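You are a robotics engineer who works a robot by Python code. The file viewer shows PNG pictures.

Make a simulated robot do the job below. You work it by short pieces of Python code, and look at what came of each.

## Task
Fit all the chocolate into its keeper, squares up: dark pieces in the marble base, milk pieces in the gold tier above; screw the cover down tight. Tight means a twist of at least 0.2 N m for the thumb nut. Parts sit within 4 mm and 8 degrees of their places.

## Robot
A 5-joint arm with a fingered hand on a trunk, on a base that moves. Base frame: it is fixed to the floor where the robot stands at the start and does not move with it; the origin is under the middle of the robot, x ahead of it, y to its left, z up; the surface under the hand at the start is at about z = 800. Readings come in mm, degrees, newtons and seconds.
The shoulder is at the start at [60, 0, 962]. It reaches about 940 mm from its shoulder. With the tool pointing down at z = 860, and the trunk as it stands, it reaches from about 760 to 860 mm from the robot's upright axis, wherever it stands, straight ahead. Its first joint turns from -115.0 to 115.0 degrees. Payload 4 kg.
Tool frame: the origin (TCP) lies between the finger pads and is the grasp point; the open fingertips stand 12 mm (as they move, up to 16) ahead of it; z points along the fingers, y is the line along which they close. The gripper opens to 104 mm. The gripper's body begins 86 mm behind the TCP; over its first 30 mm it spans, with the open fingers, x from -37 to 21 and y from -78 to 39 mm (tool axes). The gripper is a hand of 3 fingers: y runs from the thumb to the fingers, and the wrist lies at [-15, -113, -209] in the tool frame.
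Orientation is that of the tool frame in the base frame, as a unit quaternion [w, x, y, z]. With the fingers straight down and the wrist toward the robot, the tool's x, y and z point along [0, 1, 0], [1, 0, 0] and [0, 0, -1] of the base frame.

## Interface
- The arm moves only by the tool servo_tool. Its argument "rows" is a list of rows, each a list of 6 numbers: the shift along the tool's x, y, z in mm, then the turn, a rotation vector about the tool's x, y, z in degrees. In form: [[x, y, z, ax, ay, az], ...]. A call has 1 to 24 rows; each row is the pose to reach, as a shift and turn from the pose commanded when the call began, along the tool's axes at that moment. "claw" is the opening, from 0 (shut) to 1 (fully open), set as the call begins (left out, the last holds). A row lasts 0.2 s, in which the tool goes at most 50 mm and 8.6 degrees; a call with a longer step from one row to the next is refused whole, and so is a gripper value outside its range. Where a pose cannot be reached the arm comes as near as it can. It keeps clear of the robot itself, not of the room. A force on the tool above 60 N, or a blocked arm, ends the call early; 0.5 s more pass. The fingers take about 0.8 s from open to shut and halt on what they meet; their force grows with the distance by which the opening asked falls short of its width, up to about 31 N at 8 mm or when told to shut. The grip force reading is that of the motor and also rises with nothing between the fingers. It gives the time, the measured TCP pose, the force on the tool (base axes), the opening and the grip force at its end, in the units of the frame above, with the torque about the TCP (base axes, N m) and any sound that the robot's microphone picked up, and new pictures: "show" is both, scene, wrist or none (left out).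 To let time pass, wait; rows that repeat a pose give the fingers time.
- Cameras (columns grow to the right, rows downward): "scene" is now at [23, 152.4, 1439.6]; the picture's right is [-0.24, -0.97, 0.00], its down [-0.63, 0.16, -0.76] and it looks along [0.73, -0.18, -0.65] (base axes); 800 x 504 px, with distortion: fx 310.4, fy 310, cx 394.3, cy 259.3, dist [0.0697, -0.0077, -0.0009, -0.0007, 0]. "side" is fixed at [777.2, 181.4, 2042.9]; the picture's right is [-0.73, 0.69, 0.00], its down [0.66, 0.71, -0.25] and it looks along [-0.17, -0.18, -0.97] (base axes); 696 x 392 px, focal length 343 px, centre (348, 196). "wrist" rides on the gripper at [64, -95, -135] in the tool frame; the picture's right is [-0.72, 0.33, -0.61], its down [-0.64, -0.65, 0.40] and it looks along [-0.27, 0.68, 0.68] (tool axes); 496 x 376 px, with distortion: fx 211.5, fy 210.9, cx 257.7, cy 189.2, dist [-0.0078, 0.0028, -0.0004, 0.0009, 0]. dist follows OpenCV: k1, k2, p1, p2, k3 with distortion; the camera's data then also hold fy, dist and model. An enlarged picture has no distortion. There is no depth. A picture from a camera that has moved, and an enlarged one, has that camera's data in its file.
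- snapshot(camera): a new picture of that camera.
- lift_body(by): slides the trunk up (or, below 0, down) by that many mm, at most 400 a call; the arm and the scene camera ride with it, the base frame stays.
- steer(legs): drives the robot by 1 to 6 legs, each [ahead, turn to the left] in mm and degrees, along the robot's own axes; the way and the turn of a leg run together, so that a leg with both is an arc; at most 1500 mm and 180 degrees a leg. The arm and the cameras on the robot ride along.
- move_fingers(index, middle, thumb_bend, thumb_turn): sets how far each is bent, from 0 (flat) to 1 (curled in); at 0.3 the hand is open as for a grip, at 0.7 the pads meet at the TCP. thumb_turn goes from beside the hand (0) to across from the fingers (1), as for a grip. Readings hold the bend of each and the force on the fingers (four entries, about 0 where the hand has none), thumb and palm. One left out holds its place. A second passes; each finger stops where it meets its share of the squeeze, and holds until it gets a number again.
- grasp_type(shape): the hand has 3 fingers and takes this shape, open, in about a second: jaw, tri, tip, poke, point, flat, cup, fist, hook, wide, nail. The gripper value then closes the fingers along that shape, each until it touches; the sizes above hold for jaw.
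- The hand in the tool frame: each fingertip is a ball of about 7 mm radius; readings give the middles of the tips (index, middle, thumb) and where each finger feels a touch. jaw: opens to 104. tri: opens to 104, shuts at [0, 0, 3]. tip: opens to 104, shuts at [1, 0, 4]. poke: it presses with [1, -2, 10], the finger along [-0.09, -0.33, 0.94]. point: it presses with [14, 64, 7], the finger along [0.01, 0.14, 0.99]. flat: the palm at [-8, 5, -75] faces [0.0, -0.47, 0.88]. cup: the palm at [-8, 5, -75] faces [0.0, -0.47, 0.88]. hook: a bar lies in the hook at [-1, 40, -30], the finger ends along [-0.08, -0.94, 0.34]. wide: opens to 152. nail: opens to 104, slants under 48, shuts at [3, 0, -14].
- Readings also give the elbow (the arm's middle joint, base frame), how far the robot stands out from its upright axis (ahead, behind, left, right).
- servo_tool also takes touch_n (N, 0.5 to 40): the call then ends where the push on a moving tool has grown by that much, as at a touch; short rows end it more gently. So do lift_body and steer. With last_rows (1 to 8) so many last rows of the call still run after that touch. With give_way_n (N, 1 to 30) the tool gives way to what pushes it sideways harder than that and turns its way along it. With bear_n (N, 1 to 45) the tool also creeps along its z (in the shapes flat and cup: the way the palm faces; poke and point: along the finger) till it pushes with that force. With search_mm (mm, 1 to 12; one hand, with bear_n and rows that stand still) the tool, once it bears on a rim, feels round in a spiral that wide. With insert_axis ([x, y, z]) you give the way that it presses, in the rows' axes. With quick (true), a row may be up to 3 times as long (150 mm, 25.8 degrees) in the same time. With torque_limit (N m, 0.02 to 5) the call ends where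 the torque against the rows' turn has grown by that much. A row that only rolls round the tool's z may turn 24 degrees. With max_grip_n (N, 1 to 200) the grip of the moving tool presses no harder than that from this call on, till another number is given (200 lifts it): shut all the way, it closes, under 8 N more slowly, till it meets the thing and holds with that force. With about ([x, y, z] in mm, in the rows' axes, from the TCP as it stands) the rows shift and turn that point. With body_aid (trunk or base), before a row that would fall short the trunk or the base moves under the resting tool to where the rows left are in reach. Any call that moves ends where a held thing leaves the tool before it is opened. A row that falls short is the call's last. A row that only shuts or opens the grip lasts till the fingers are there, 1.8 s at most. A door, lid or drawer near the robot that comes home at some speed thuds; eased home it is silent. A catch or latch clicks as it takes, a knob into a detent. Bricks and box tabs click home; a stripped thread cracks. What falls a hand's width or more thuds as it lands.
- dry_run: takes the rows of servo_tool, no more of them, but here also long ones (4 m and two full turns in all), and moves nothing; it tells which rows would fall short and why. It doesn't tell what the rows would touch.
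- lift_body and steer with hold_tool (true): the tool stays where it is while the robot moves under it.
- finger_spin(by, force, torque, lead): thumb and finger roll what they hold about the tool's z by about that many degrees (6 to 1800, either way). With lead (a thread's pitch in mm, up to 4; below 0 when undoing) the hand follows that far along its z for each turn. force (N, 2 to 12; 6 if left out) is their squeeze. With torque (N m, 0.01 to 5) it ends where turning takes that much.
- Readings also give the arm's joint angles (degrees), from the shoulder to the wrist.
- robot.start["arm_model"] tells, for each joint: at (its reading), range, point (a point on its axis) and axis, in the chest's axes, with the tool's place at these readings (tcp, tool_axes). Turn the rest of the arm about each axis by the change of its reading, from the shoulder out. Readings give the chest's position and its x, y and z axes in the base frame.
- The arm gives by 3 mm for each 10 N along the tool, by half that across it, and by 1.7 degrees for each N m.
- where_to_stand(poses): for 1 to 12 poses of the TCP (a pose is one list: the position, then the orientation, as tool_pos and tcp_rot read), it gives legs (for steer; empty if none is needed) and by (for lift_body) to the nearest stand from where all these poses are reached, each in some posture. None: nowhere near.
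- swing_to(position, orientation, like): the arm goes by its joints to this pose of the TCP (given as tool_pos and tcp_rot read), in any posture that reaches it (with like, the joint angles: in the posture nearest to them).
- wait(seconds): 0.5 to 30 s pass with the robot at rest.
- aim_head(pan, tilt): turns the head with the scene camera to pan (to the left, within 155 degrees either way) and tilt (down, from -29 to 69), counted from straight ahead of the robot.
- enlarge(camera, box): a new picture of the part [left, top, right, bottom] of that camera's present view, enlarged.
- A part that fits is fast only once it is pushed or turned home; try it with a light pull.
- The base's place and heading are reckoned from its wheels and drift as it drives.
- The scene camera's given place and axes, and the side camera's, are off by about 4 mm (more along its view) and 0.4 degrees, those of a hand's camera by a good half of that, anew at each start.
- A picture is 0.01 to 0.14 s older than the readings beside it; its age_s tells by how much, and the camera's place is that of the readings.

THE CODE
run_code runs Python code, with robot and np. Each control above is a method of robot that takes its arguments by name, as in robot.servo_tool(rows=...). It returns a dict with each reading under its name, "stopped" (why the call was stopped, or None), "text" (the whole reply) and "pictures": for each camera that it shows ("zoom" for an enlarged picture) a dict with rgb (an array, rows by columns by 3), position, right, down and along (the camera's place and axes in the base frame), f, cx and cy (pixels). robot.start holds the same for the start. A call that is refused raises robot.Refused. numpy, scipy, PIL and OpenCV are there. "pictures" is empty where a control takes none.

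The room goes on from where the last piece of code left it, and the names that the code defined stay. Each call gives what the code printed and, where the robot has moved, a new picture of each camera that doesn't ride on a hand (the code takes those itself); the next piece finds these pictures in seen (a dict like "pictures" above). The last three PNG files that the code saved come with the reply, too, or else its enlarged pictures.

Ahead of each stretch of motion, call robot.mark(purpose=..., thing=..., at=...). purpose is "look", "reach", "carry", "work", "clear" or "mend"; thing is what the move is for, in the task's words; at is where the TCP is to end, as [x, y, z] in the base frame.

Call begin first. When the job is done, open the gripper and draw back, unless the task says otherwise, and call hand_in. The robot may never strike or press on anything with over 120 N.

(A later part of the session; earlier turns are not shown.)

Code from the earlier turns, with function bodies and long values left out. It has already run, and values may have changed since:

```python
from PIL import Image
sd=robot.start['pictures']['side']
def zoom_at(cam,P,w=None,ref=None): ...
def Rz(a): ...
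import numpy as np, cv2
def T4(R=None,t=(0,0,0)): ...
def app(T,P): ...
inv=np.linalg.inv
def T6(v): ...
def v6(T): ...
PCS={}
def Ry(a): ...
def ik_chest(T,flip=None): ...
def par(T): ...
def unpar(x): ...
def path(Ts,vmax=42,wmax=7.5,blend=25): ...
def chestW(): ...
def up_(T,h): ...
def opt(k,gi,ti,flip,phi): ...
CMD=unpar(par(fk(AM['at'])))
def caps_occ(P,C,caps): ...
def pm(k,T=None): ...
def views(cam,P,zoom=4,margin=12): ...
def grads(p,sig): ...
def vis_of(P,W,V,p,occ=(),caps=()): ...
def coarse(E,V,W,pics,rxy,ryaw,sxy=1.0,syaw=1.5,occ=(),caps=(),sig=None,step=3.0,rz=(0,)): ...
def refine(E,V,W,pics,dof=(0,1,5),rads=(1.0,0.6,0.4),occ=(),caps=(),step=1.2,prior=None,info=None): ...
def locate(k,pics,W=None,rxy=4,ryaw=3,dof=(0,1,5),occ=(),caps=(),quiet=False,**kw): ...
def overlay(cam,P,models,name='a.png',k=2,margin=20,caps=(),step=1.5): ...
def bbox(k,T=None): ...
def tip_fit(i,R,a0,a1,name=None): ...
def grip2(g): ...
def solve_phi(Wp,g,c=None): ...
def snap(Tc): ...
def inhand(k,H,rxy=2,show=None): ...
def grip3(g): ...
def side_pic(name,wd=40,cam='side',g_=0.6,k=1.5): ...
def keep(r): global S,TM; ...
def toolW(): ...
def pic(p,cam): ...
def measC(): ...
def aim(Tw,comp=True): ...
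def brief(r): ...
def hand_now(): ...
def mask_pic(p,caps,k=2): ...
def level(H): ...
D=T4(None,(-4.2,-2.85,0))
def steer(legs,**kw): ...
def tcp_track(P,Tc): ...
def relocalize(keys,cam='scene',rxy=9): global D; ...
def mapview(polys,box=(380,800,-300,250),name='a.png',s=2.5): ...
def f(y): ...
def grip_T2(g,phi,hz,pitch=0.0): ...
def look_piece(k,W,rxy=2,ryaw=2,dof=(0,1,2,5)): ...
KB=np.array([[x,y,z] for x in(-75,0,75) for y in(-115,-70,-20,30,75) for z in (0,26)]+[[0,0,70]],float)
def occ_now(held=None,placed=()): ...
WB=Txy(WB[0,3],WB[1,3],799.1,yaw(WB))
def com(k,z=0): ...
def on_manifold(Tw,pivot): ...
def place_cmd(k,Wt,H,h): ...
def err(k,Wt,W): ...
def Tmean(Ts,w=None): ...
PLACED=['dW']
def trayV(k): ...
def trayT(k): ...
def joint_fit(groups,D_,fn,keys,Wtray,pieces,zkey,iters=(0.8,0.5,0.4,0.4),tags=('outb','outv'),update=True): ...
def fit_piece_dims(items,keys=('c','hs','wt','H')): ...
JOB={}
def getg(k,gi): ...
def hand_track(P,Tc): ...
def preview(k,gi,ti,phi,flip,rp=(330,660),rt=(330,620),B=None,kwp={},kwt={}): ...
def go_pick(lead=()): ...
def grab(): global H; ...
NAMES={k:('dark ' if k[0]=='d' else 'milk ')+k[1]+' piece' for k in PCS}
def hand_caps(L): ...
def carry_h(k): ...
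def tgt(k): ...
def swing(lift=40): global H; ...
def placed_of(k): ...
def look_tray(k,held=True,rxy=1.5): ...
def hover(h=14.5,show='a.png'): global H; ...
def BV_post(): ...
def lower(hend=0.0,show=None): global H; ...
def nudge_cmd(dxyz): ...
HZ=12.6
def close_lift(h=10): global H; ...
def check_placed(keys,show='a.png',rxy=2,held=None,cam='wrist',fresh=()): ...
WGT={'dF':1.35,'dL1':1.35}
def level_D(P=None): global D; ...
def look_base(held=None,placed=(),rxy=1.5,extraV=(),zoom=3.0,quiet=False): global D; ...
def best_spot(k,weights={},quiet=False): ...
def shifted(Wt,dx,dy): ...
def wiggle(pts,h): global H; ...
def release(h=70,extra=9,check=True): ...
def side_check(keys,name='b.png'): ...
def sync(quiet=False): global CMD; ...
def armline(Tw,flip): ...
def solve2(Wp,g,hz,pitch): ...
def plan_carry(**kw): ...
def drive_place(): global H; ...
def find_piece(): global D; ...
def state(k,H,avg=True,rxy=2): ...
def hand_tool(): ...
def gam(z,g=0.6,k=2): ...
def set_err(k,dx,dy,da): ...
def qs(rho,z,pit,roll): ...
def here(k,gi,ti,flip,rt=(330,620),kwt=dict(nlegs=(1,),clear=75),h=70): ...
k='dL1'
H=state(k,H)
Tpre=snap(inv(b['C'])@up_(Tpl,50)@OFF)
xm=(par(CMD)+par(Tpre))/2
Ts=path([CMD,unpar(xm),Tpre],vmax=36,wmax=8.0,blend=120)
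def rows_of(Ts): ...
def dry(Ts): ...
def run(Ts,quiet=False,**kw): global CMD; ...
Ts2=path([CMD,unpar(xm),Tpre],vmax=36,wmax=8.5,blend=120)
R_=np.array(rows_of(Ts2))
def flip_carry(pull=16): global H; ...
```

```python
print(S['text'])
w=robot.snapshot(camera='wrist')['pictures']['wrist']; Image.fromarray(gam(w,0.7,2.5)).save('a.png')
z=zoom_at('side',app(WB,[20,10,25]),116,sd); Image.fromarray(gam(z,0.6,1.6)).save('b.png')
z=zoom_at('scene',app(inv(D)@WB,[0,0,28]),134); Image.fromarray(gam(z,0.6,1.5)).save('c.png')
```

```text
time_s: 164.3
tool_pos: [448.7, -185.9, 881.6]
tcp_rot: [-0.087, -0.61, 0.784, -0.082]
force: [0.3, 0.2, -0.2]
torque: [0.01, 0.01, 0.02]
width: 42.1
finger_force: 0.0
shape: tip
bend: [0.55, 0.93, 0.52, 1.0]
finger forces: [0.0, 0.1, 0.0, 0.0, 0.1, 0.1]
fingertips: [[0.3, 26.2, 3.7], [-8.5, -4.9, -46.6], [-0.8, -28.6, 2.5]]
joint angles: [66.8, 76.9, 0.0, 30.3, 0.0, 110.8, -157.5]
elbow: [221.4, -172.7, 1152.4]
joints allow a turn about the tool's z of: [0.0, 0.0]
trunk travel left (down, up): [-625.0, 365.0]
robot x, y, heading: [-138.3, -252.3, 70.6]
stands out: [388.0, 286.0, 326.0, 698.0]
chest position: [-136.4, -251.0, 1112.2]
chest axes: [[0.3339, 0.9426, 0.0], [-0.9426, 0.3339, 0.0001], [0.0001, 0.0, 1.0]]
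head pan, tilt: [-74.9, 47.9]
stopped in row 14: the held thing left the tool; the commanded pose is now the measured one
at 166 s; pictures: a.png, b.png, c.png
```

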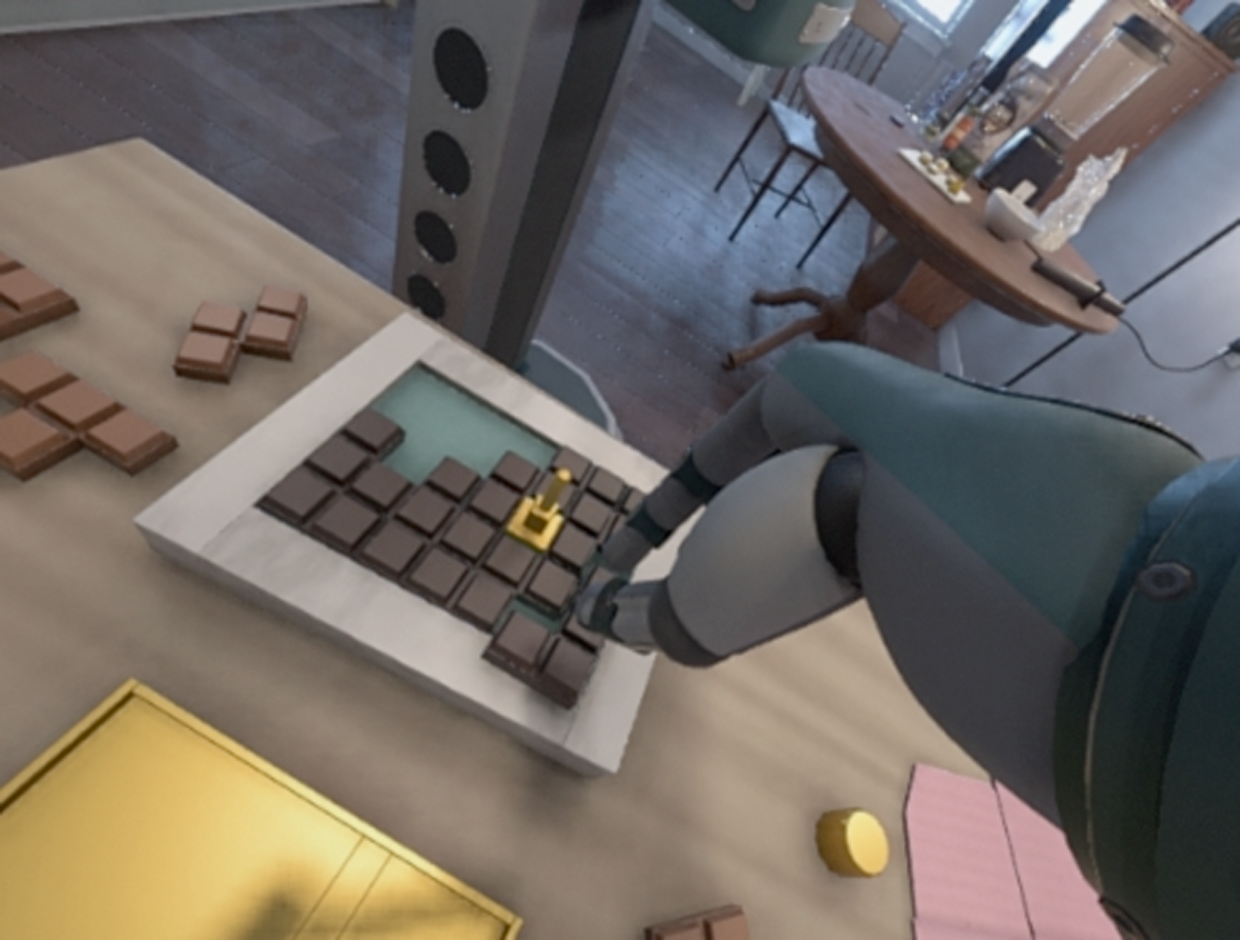

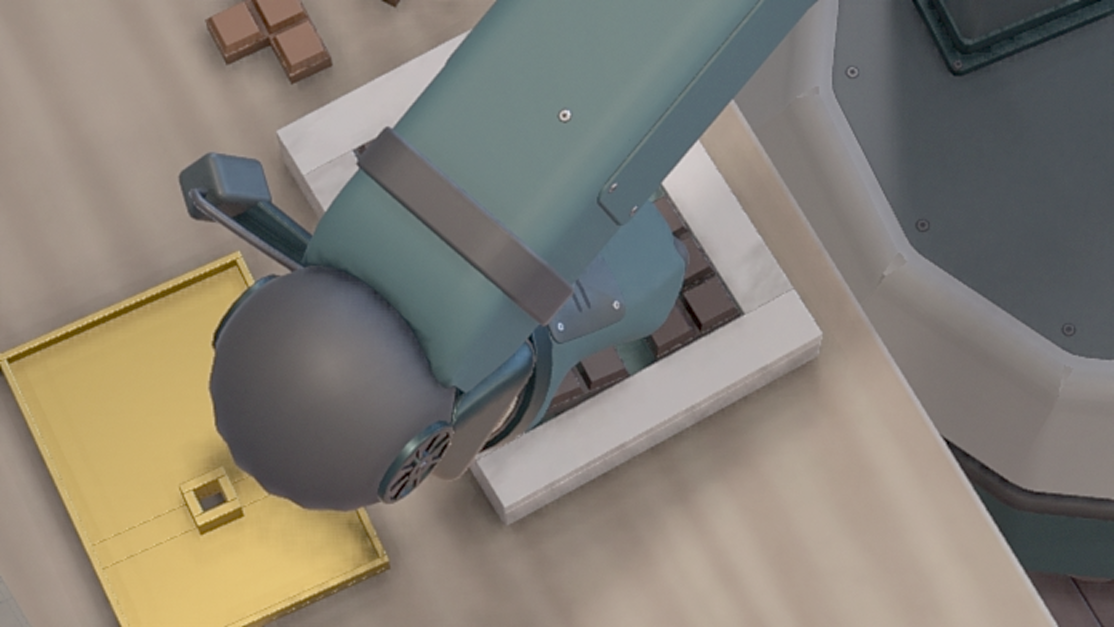

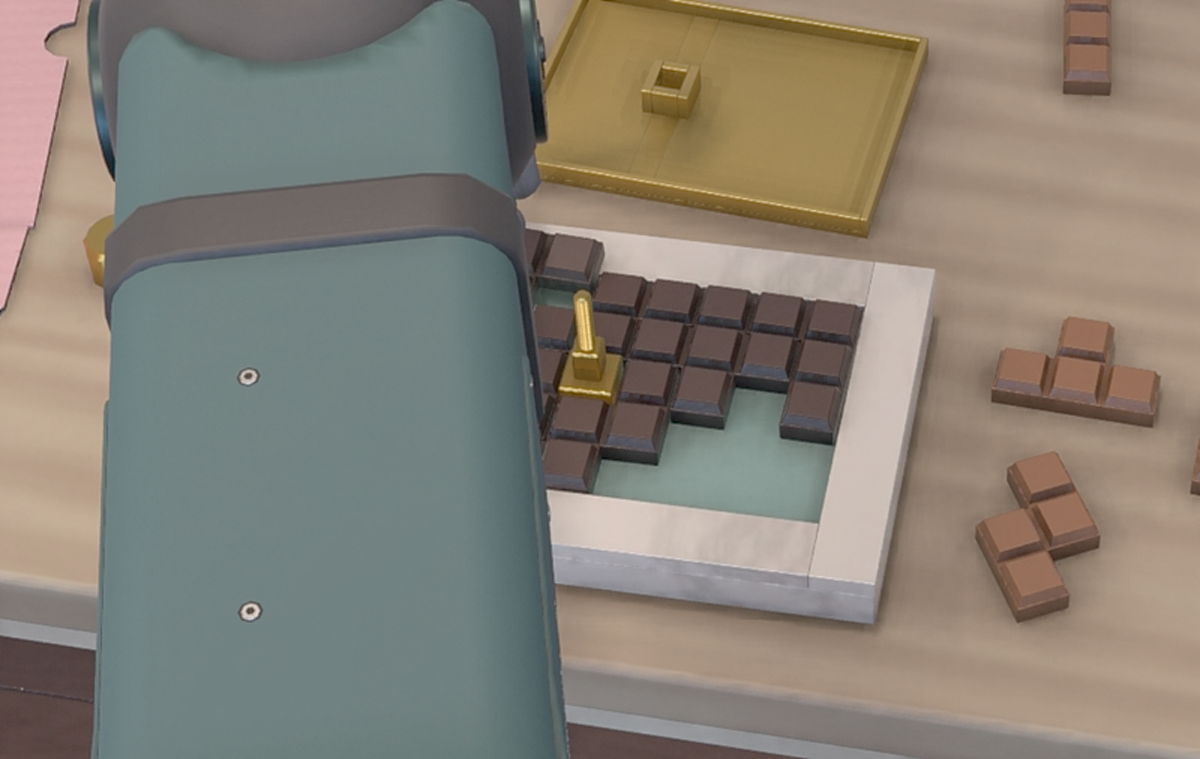

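```python
r=keep(robot.wait(seconds=0.5)); brief(r); print(S['fingertips']); sync()
look_base(None,PLACED,rxy=8); look_base(None,PLACED,rxy=1.5)
check_placed(PLACED,show=None,rxy=0)
k='dL1'; Wt=tgt(k); E,V=pm(k)
c=app(Wt,com(k)); 
def guess(dx,dy,da,pit=-8,dz=4.5): return T4(None,c+WB[:3,:3]@[dx,dy,dz])@T4(WB[:3,:3]@Rz(da)@Ry(pit)@WB[:3,:3].T)@T4(None,-c)@Wt
W0=guess(10,0,0); p0,ps=views('wrist',bbox(k,W0),6,16); caps=hand_now(); occ=occ_now(None,PLACED)+trayV(k)
W,q=coarse(E,V,W0,ps,6,6,1.0,2.0,occ,caps,rz=(-1,0,1)); inf={}; W=refine(E,V,W,ps,(0,1,2,3,4,5),(1.0,.6,.4,.3,.3),occ,caps,step=0.8,info=inf); print(q,inf,err(k,Wt,W)); WL=W
overlay('wrist',bbox(k,W),[(*pm(kk,PCS[kk]['T']),(0,255,0)) for kk in PLACED]+[(*pm(k,W),(255,255,0))],'a.png',k=3,margin=15,step=2);
```

```text
t 166.1 stop None F [-0.44, -0.05, 0.15] w 0.1 grip 2.3 ff [0.0, 0.0, 0.0, 0.1, 0.1, 0.0] q [66.7, 76.9, 0.0, 30.3, 0.0, 110.8, -157.5] touch None
[[2.1, 5.0, 4.1], [-8.5, -4.9, -46.6], [0.7, -7.9, 3.2]]
   sync [-4.27 -3.48  0.12  0.05 -0.18 -0.08] rms 0.28 mis 0.01 track [ 4.32  3.61 -0.18 -0.03  0.2   0.11] tips [  1.8   4.9   4.   -8.9  -4.  -46.9   0.1  -8.1   3. ]
   base seen off by [-9.74 -0.08  1.73 -0.03] tilt [-0.15 -0.02] q 2.54 inl 0.62 n 1080
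   base seen off by [-0.01 -0.01  0.01 -0.  ] tilt [-0.14 -0.03] q 0.00 inl 0.72 n 962
   dW err [-0.21 -0.24  0.35] inl 0.82 n 432 | free [ 0.05 -0.19  0.32  0.26 -0.17  0.33] inl 0.79
   dS1 err [0.83 0.1  0.81] inl 0.30 n 454 | free [ 0.69 -0.03  0.68 -0.99  2.14  0.83] inl 0.33
   dX err [-0.28 -0.45 -0.91] inl 0.80 n 542 | free [-0.35 -0.51 -0.12 -0.28  0.03 -0.84] inl 0.79
   dL2 err [-1.21 -0.26 -1.5 ] inl 0.70 n 434 | free [-1.34 -0.44 -0.26 -0.46  0.11 -1.53] inl 0.72
   dS2 err [-0.15 -0.25 -0.72] inl 0.67 n 285 | free [-0.44 -0.22 -0.27  0.17  0.41 -0.86] inl 0.68
1.8422122330910151 {'inl': np.float64(0.6698113207547169), 'n': 424, 'med': 0.050246010278694464} [ 11.44   0.07   2.37   1.56 -10.21  -3.73]
at 166 s; pictures: scene, side, a.png
```

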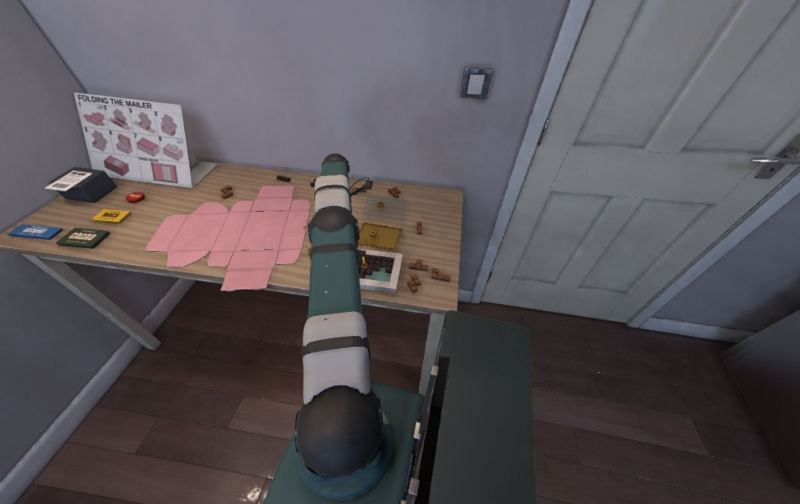

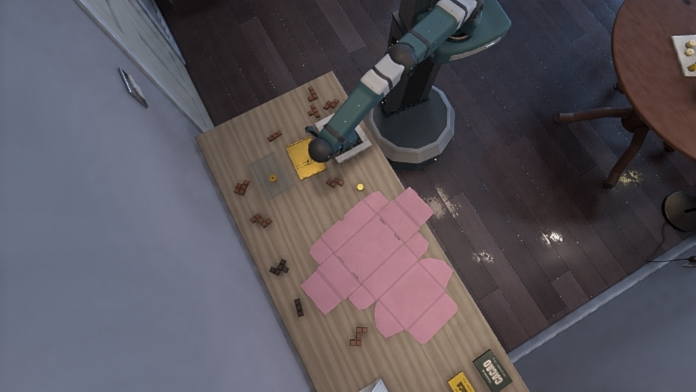

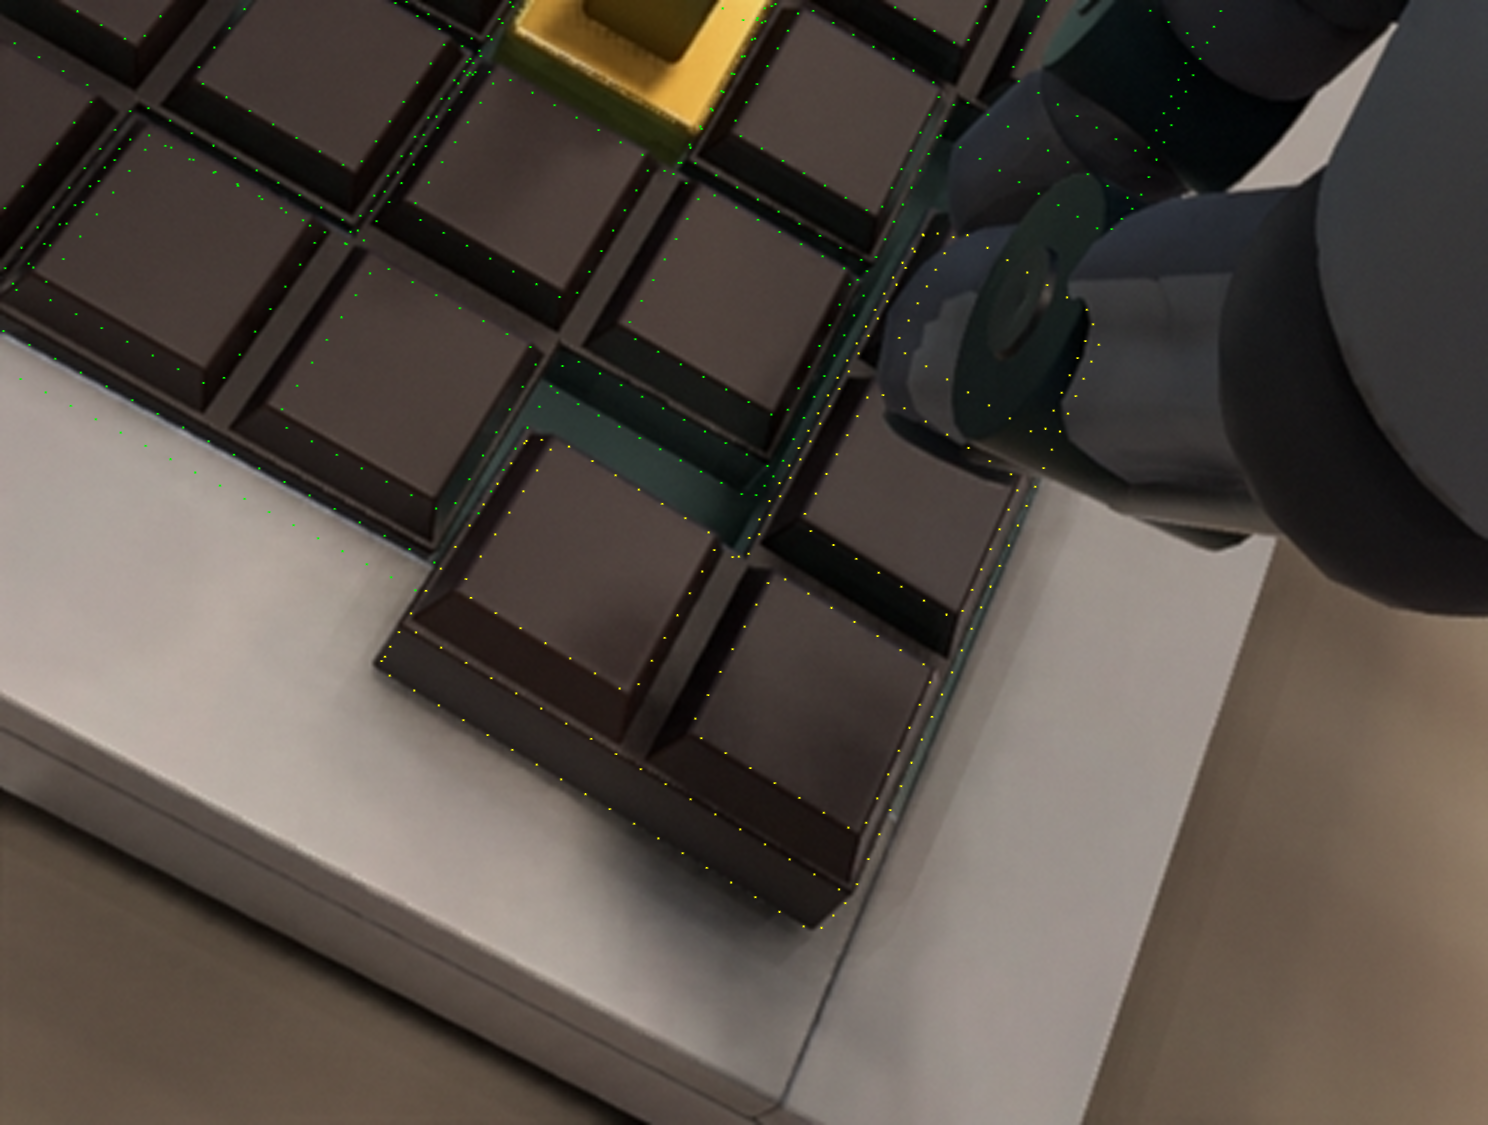

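```python
DFLIP=np.array([-9.74,-0.08,1.73])
g=JOB['g']; phi=JOB['phi']
def tool_at(x,y,z,R=None):
    T=Wt@grip_T2(g,phi,HZ,0.0); T[:3,3]=app(WB,[x,y,z]); T,a=on_manifold(T,app(T,[0,-39,3])); return T,a
T0,a=tool_at(32,41,43.6); print(a,(inv(WB)@toolW())[:3,3],(inv(WB)@T0).round(2))
for T in (up_(T0,20),T0,tool_at(13,42,43.6)[0]): print(ik_chest(snap(aim(T)))[0])
robot.mark(purpose='mend',thing=NAMES[k],at=[float(x) for x in T0[:3,3]])
r=run(path([CMD,snap(aim(up_(T0,22))),snap(aim(up_(T0,1.5)))],vmax=10,blend=10),claw=0.6)
look_base(None,PLACED,rxy=1.5); Tk=inv(WB)@toolW(); print(Tk.round(2),app(Tk,np.array(S['fingertips'])))
WL=look_piece(k,WL,rxy=0,dof=(0,1,2,3,4,5)); print(err(k,Wt,WL))
overlay('wrist',bbox(k,WL),[(*pm(k,WL),(255,255,0))],'a.png',k=2,margin=35,step=2);
```

```text
-0.9694058769463744 [32.19 33.75 83.05] [[-0.   -1.    0.   31.99]
 [-0.97 -0.   -0.24 41.05]
 [ 0.24 -0.   -0.97 43.39]
 [ 0.    0.    0.    1.  ]]
[  66.04   81.71    0.     24.29    0.    112.8  -157.88]
[  66.05   84.94    0.     21.19    0.    112.68 -157.88]
[  65.3    75.7     0.     39.62    0.    103.47 -156.92]
  t 167.8 stop None F [-0.2, 0.3, 0.3] w 61.4 grip 0.1 ff [0.1, 0.1, 0.0, 0.0, 0.1, 0.0] q [66.1, 84.7, 0.0, 21.4, 0.0, 112.7, -157.7] touch None
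   track err (world) [-4.22 -4.05  0.22] [0.12 0.18 0.23]
   base seen off by [ 1.17 -0.37 -0.67  0.06] tilt [-0.04 -0.11] q 0.00 inl 0.67 n 1031
[[-0.   -1.    0.01 31.27]
 [-0.97  0.   -0.24 40.37]
 [ 0.24 -0.01 -0.97 44.57]
 [ 0.    0.    0.    1.  ]] [[-7.21 39.63 40.52]
 [34.84 59.28 88.55]
 [71.18 40.33 42.12]]
   dL1 moved [ 1.26 -0.61  1.87] rot [-3.34  3.97 -0.14] q 0.00 inl 0.58 n 356
[ 13.24   0.08   4.35   4.77 -14.29  -3.63]
at 168 s; pictures: scene, side, a.png
```

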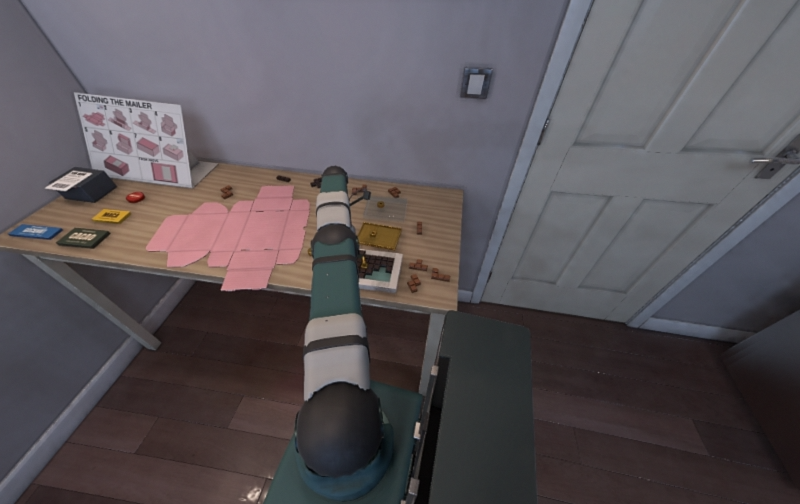

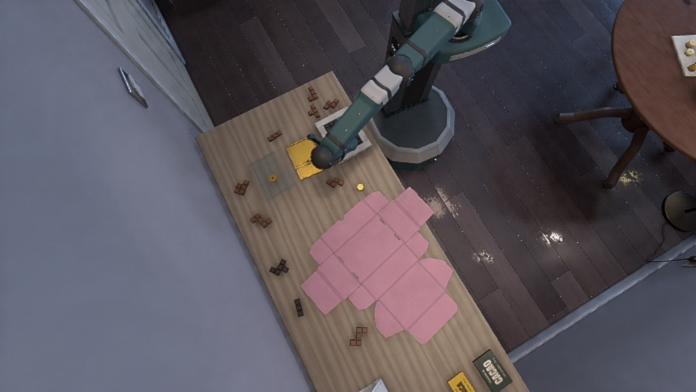

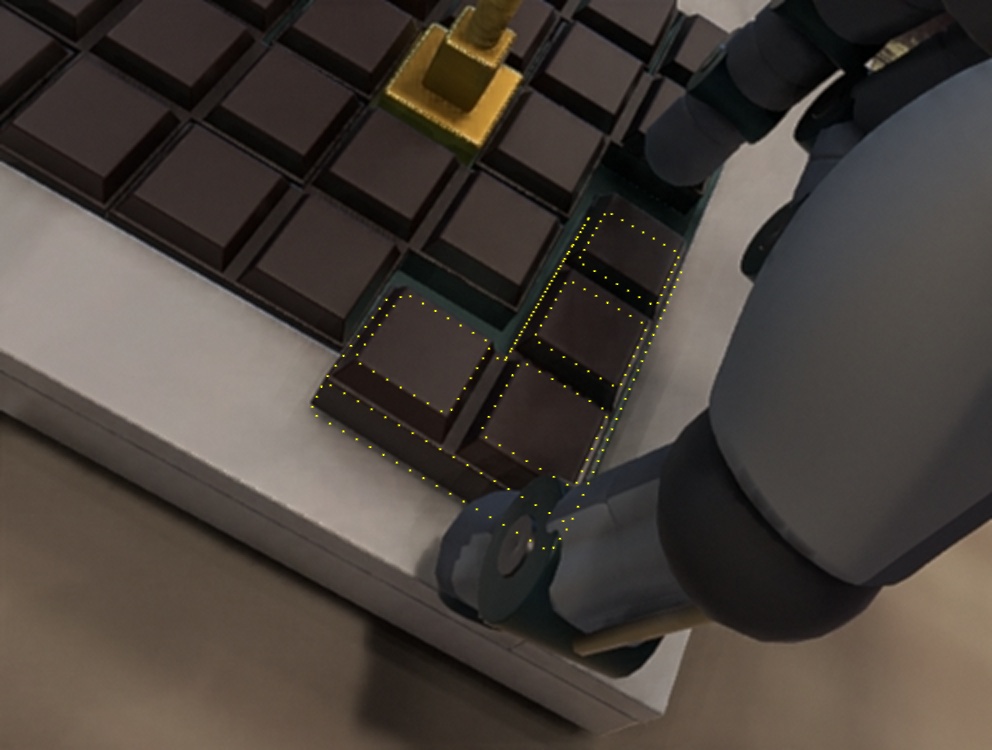

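```python
Ts=[snap(aim(tool_at(x,y,z)[0])) for x,y,z in [(29,41,43.8),(26,41,43.4),(23,41.3,43.3),(20,41.6,43.3),(17.5,42,43.3),(15.5,42,43.3),(14,42,43.3)]]
r=run(Ts,touch_n=3)
if r['stopped']: sync()
look_base(None,PLACED,rxy=1.5); Tk=inv(WB)@toolW(); print(Tk[:3,3].round(2),app(Tk,np.array(S['fingertips'])))
W=look_piece(k,Wt,rxy=2,dof=(0,1,2,3,4,5)); print(err(k,Wt,W))
overlay('wrist',bbox(k,Wt),[(*pm(k,Wt),(255,255,0))],'a.png',k=2,margin=35,step=2);
z=zoom_at('scene',app(inv(D)@WB,[20,20,28]),100); Image.fromarray(gam(z,0.6,1.5)).save('c.png')
```

```text
t 169.2 stop stopped in row 5: the force on the tool changed by as much as was asked; the commanded pose now lies on the row's line, as far along as the tool got F [-0.4, 0.9, 1.0] w 63.0 grip 0.0 ff [0.5, 0.0, 0.0, 0.0, 0.0, 0.1] q [65.7, 80.5, 0.0, 29.8, 0.0, 108.5, -157.7] touch [[-5.0, 43.7, 10.4], None, None]
   track err (world) [0. 0. 0.] [-0. -0.  0.]
   sync [-4.62 -4.26  0.21  0.03  0.18  0.19] rms 0.28 mis -0.09 track [ 4.64  4.25 -0.2  -0.03 -0.18 -0.19] tips [ -0.1  40.1   4.   -9.   -3.9 -47.1  -0.  -40.1   2.9]
   base seen off by [-1.62 -0.57  0.66  0.05] tilt [-0. -0.] q 0.00 inl 0.62 n 1090
[24.2  42.37 43.41] [[-15.98  41.43  39.49]
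 [ 27.48  62.27  87.15]
 [ 64.11  42.66  40.9 ]]
   dL1 moved [ 2.71 -1.88  1.07] rot [0.15 0.09 0.42] q 1.21 inl 0.58 n 369
[ 3.08 -1.23  1.07 -0.15 -0.09  0.42]
at 169 s; pictures: scene, side, a.png, c.png
```

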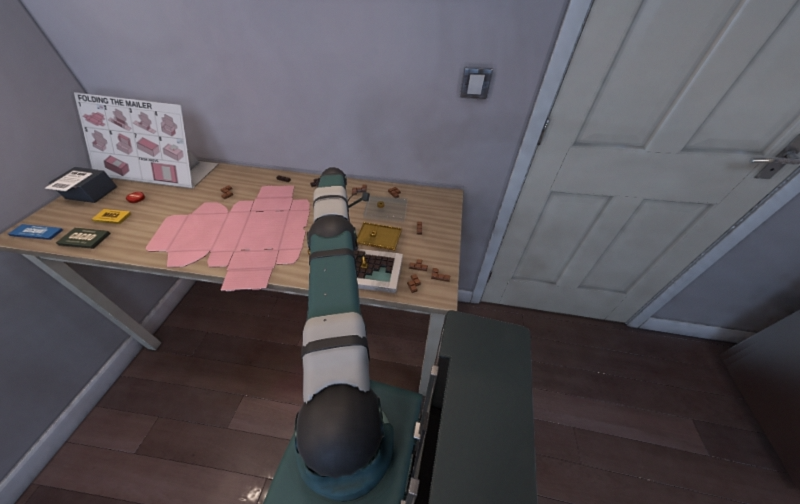

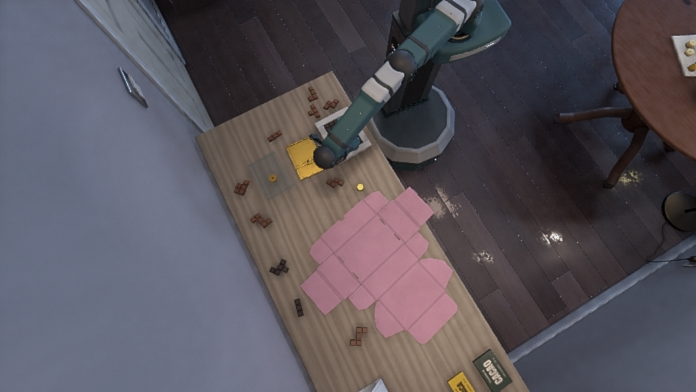

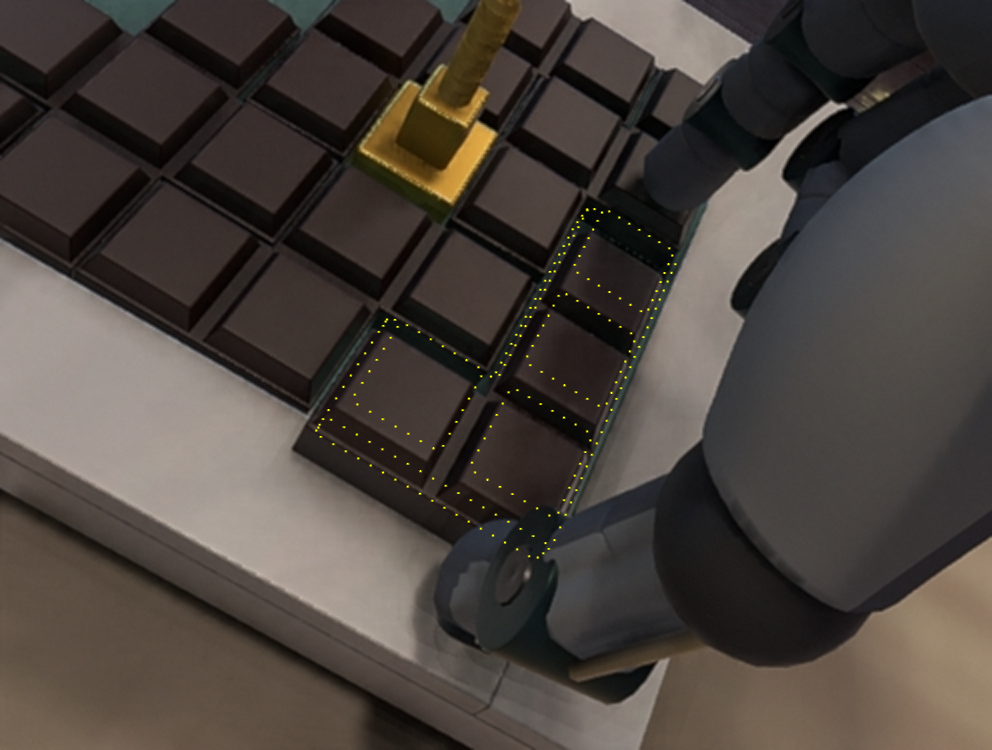

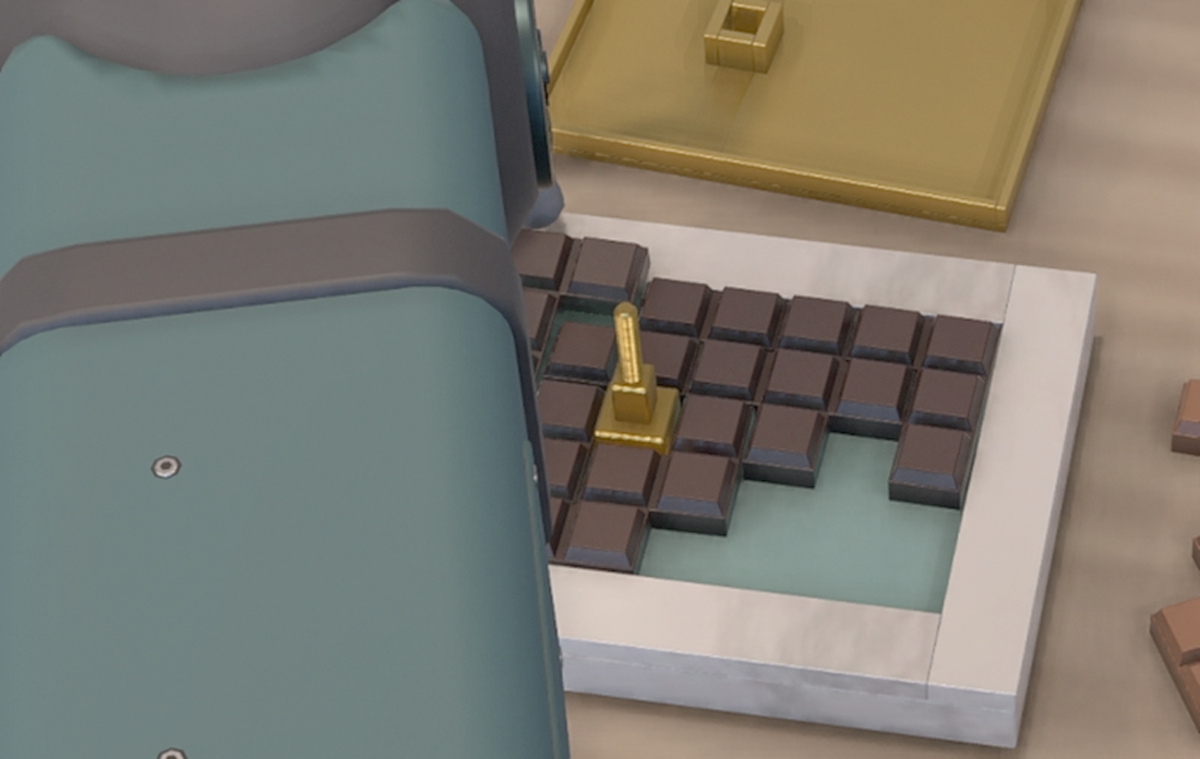

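```python
p0,ps=views('wrist',bbox(k,guess(5,0,0)),6,16); caps=hand_now(); occ=occ_now(None,PLACED)+trayV(k)
def lean_pose(x):
    dx,dy,da=x; L=59.2-(dx-1.0); pit=np.degrees(np.arctan2(7.0,L)); cx=(inv(WB)@np.r_[c,1])[0]
    piv=app(WB,[-9.6+dx,40,18.55]); Rw=WB[:3,:3]@Ry(-pit)@WB[:3,:3].T
    return T4(None,piv)@T4(Rw)@T4(None,-piv)@guess(dx,dy,da,0,0)
best=[]
for dx in (2,4,6,8):
    W,q=coarse(E,V,lean_pose((dx,0,-2)),ps,1.5,2,0.5,1.0,occ,caps); inf={}; W=refine(E,V,W,ps,(0,1,5),(.8,.5,.3),occ,caps,info=inf); print(dx,round(q,2),round(inf['inl'],2),err(k,Wt,W)); best.append((inf['inl'],W))
WL=max(best,key=lambda t:t[0])[1]
overlay('wrist',bbox(k,WL),[(*pm(k,WL),(255,255,0))],'a.png',k=2,margin=15,step=2);
print(app(inv(WB)@toolW(),[-5,43.7,10.4]))
```

```text
2 1.24 0.6 [ 2.55 -0.82  4.23  0.06 -6.86 -0.93]
4 1.26 0.58 [ 2.57 -0.8   4.13  0.06 -7.1  -0.93]
6 1.56 0.75 [ 7.38 -0.89  4.65  0.08 -7.36 -1.17]
8 1.49 0.75 [ 7.39 -0.86  4.56  0.08 -7.64 -1.18]
[-19.47  44.5   31.92]
at 169 s; pictures: a.png
```

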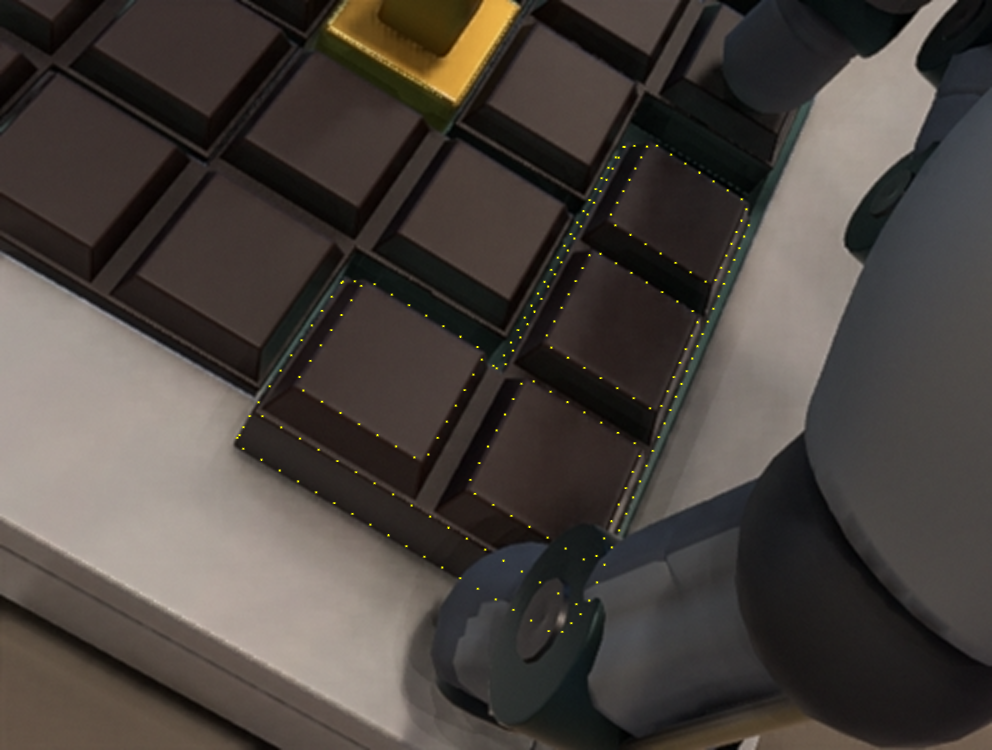

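```python
def tool_at(x,y,z,pit=0.0):
    T=Wt@grip_T2(g,phi,HZ,pit); T[:3,3]=app(WB,[x,y,z]); T,a=on_manifold(T,app(T,[0,-39,3])); return T,a
T=tool_at(14.5,43,43.5,2.5)[0]; print(app(inv(WB)@T,[[0,40,4],[0,-40,2.9]]),ik_chest(snap(aim(T)))[0])
Ts=[snap(aim(tool_at(*p)[0])) for p in [(23.5,42.5,43.7,2.0),(21,42.7,43.6,2.5),(18.5,43,43.5,2.5),(16.3,43,43.5,2.5),(14.8,43,43.5,2.5)]]
r=run(Ts,touch_n=3.5)
if r['stopped']: sync()
look_base(None,PLACED,rxy=1.5); Tk=inv(WB)@toolW(); print(Tk[:3,3].round(2),app(Tk,np.array(S['fingertips'])))
W=look_piece(k,Wt,rxy=1,dof=(0,1,5)); print(err(k,Wt,W))
overlay('wrist',bbox(k,Wt),[(*pm(k,W),(255,255,0))],'a.png',k=2,margin=35,step=2);
z=zoom_at('scene',app(inv(D)@WB,[20,20,28]),100); Image.fromarray(gam(z,0.6,1.5)).save('c.png')
```

```text
[[-25.28  42.07  37.59]
 [ 54.58  42.36  42.42]] [  65.32   73.07    0.     44.04    0.     99.33 -156.77]
  t 170.2 stop stopped in row 3: the force on the tool changed by as much as was asked; the commanded pose now lies on the row's line, as far along as the tool got F [0.8, 0.3, 3.9] w 64.0 grip 0.2 ff [4.3, 0.0, 0.1, 0.0, 0.0, 0.1] q [65.8, 76.9, 0.0, 36.1, 0.0, 104.1, -157.4] touch [[-5.2, 40.5, 11.6], None, None]
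   track err (world) [0. 0. 0.] [-0.  0.  0.]
   sync [-4.11 -3.92  2.56  0.58 -0.12  0.15] rms 0.26 mis -0.04 track [ 4.12  3.89 -2.61 -0.58  0.12 -0.15] tips [ -0.   37.9   3.9  -9.   -4.1 -47.   -0.  -38.9   3. ]
   base seen off by [ 0.47  2.12  0.25 -0.11] tilt [-0.05 -0.15] q 0.00 inl 0.64 n 1012
[23.87 41.22 45.31] [[-14.18  40.36  40.3 ]
 [ 25.97  60.83  89.25]
 [ 62.24  40.32  43.85]]
   dL1 moved [-0.62 -0.83  0.  ] rot [0.   0.   0.59] q 1.18 inl 0.45 n 415
[-0.41 -0.95  0.    0.    0.    0.59]
at 170 s; pictures: scene, side, a.png, c.png
```

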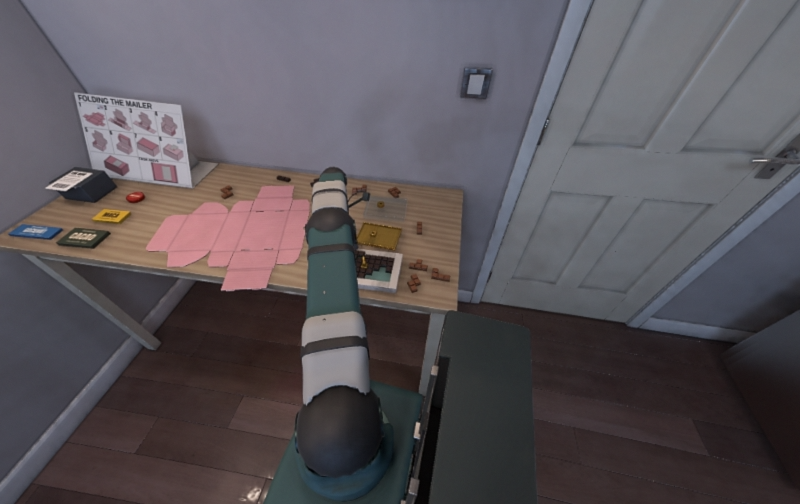

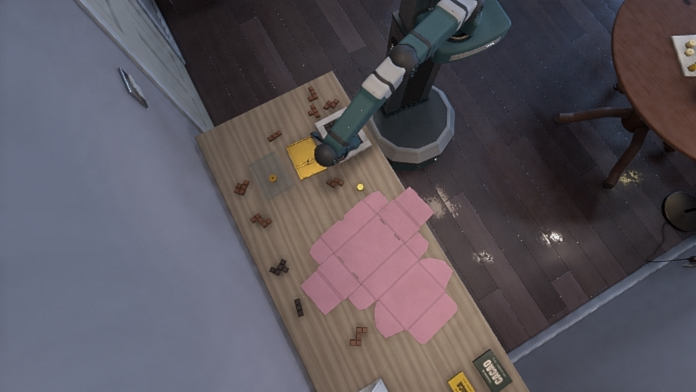

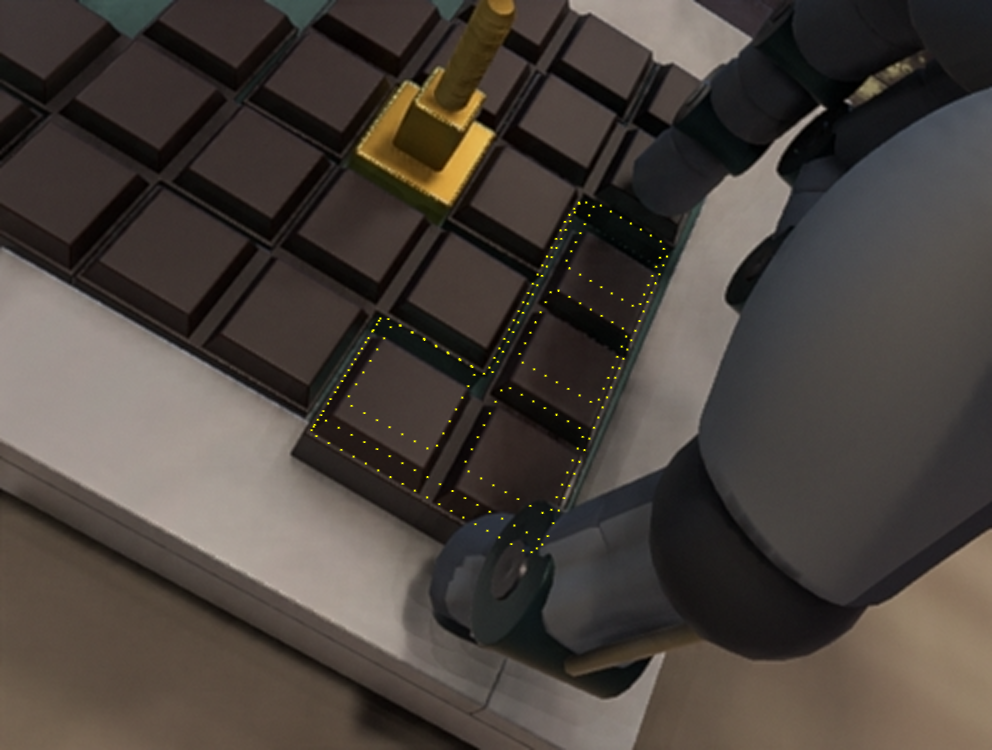

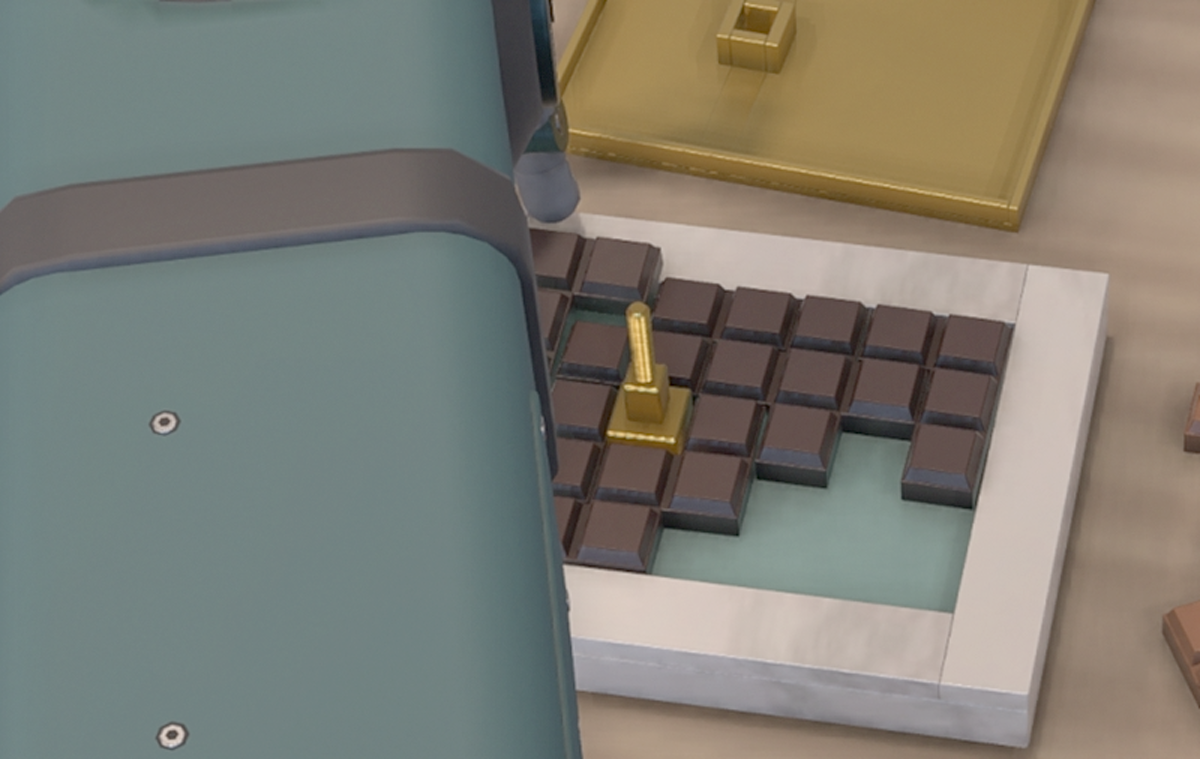

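```python
T=tool_at(24,42.5,44.0,-2.5)[0]; chk=app(inv(WB)@T,[[0,40,4],[0,-40,2.9]]); print(chk,ik_chest(snap(aim(T)))[0]); assert chk[0,2]>41.5 and chk[1,2]<41
def aim0(Tw):
    # as aim, with the unloaded tracking offset
    Td=inv(chestW())@Tw; return snap(Td@inv(TRK))
TRK=T6(np.array([4.5,4.1,-0.2,-0.03,-0.1,-0.1]))
r=run([aim0(tool_at(25,42,45.3,0)[0]),aim0(tool_at(25,42.5,44.3,-2.5)[0])],quiet=False)
Ts=[aim0(tool_at(*p)[0]) for p in [(22.5,42.7,44,-2.5),(20,42.7,44,-2.5),(17.8,43,44,-2.5),(16,43,44,-2.5),(14.8,43,44,-2.5)]]
r=run(Ts,touch_n=3.5)
if r['stopped']: sync()
look_base(None,PLACED,rxy=1.5); Tk=inv(WB)@toolW(); print(Tk[:3,3].round(2),app(Tk,np.array(S['fingertips'])))
W=look_piece(k,Wt,rxy=1,dof=(0,1,5)); print(err(k,Wt,W))
overlay('wrist',bbox(k,Wt),[(*pm(k,W),(255,255,0))],'a.png',k=2,margin=35,step=2);
z=zoom_at('scene',app(inv(D)@WB,[20,20,28]),100); Image.fromarray(gam(z,0.6,1.5)).save('c.png')
```

```text
[[-16.15  41.69  40.99]
 [ 63.84  41.86  39.44]] [  65.56   85.45    0.     21.18    0.    113.9  -156.99]
Traceback (most recent call last):
  File "code105", line 1, in <module>
    T=tool_at(24,42.5,44.0,-2.5)[0]; chk=app(inv(WB)@T,[[0,40,4],[0,-40,2.9]]); print(chk,ik_chest(snap(aim(T)))[0]); assert chk[0,2]>41.5 and chk[1,2]<41
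                                                                                                                             ^^^^^^^^^^^^^^^^^^^^^^^^^^^^^
AssertionError
at 170 s; pictures: none, as the robot has not moved
```

```python
TRK=T6(np.array([4.5,4.1,-0.2,-0.03,-0.1,-0.1]))
def aim0(Tw): return snap(inv(chestW())@Tw@inv(TRK))
P_=[(24.3,42,46.0,0),(23.8,42.5,45.4,-1.5),(22,42.7,45.1,-2.0),(19.8,42.7,44.9,-2.5),(17.8,43,44.7,-3),(16,43,44.6,-3.2),(14.8,43,44.6,-3.2)]
for p in P_: T=tool_at(*p)[0]; print(app(inv(WB)@T,[[0,40,4],[0,-40,2.9]])[:,2],ik_chest(aim0(T))[0])
r=run([aim0(tool_at(*p)[0]) for p in P_[:2]])
r=run([aim0(tool_at(*p)[0]) for p in P_[2:]],touch_n=3.5)
if r['stopped']: sync()
look_base(None,PLACED,rxy=1.5); Tk=inv(WB)@toolW(); print(Tk[:3,3].round(2),app(Tk,np.array(S['fingertips'])))
W=look_piece(k,Wt,rxy=1,dof=(0,1,5)); print(err(k,Wt,W))
overlay('wrist',bbox(k,Wt),[(*pm(k,W),(255,255,0))],'a.png',k=2,margin=35,step=2);
z=zoom_at('scene',app(inv(D)@WB,[20,20,28]),100); Image.fromarray(gam(z,0.6,1.5)).save('c.png')
```

```text
[41.61 43.18] [  65.55   80.07    0.     30.46    0.    108.2  -157.05]
[41.83 41.53] [  65.47   83.6     0.     24.13    0.    112.43 -156.9 ]
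[41.78 40.89] [  65.39   83.85    0.     23.89    0.    112.89 -156.77]
[41.83 40.34] [  65.31   83.73    0.     24.37    0.    113.01 -156.64]
[41.86 39.79] [  65.2    83.84    0.     24.41    0.    113.34 -156.47]
[41.85 39.56] [  65.14   83.16    0.     25.86    0.    112.76 -156.37]
[41.83 39.56] [  65.09   82.41    0.     27.35    0.    112.02 -156.31]
  t 171.0 stop None F [0.0, 0.8, -0.7] w 64.3 grip 0.1 ff [0.0, 0.0, 0.1, 0.0, 0.0, 0.0] q [65.5, 83.3, 0.0, 24.7, 0.0, 112.1, -157.0] touch None
   track err (world) [-4.73 -3.36  0.76] [ 0.16 -0.07 -0.02]
  t 172.3 stop None F [-0.3, 0.1, -0.3] w 64.3 grip 0.1 ff [0.1, 0.0, 0.0, 0.0, 0.1, 0.0] q [65.0, 82.4, 0.0, 27.2, 0.0, 112.0, -156.3] touch None
   track err (world) [-4.56 -2.69  1.23] [ 0.11 -0.13 -0.17]
   base seen off by [-0.15 -1.13 -0.27  0.11] tilt [ 0.01 -0.03] q 0.00 inl 0.68 n 1026
[14.63 45.02 44.1 ] [[-23.68  44.14  41.85]
 [ 20.46  65.35  86.53]
 [ 52.8   43.92  39.96]]
   dL1 moved [-0.41 -0.76 -0.  ] rot [ 0.    0.   -1.46] q 1.27 inl 0.48 n 350
[-0.23 -0.83 -0.    0.    0.   -1.46]
at 172 s; pictures: scene, side, a.png, c.png
```

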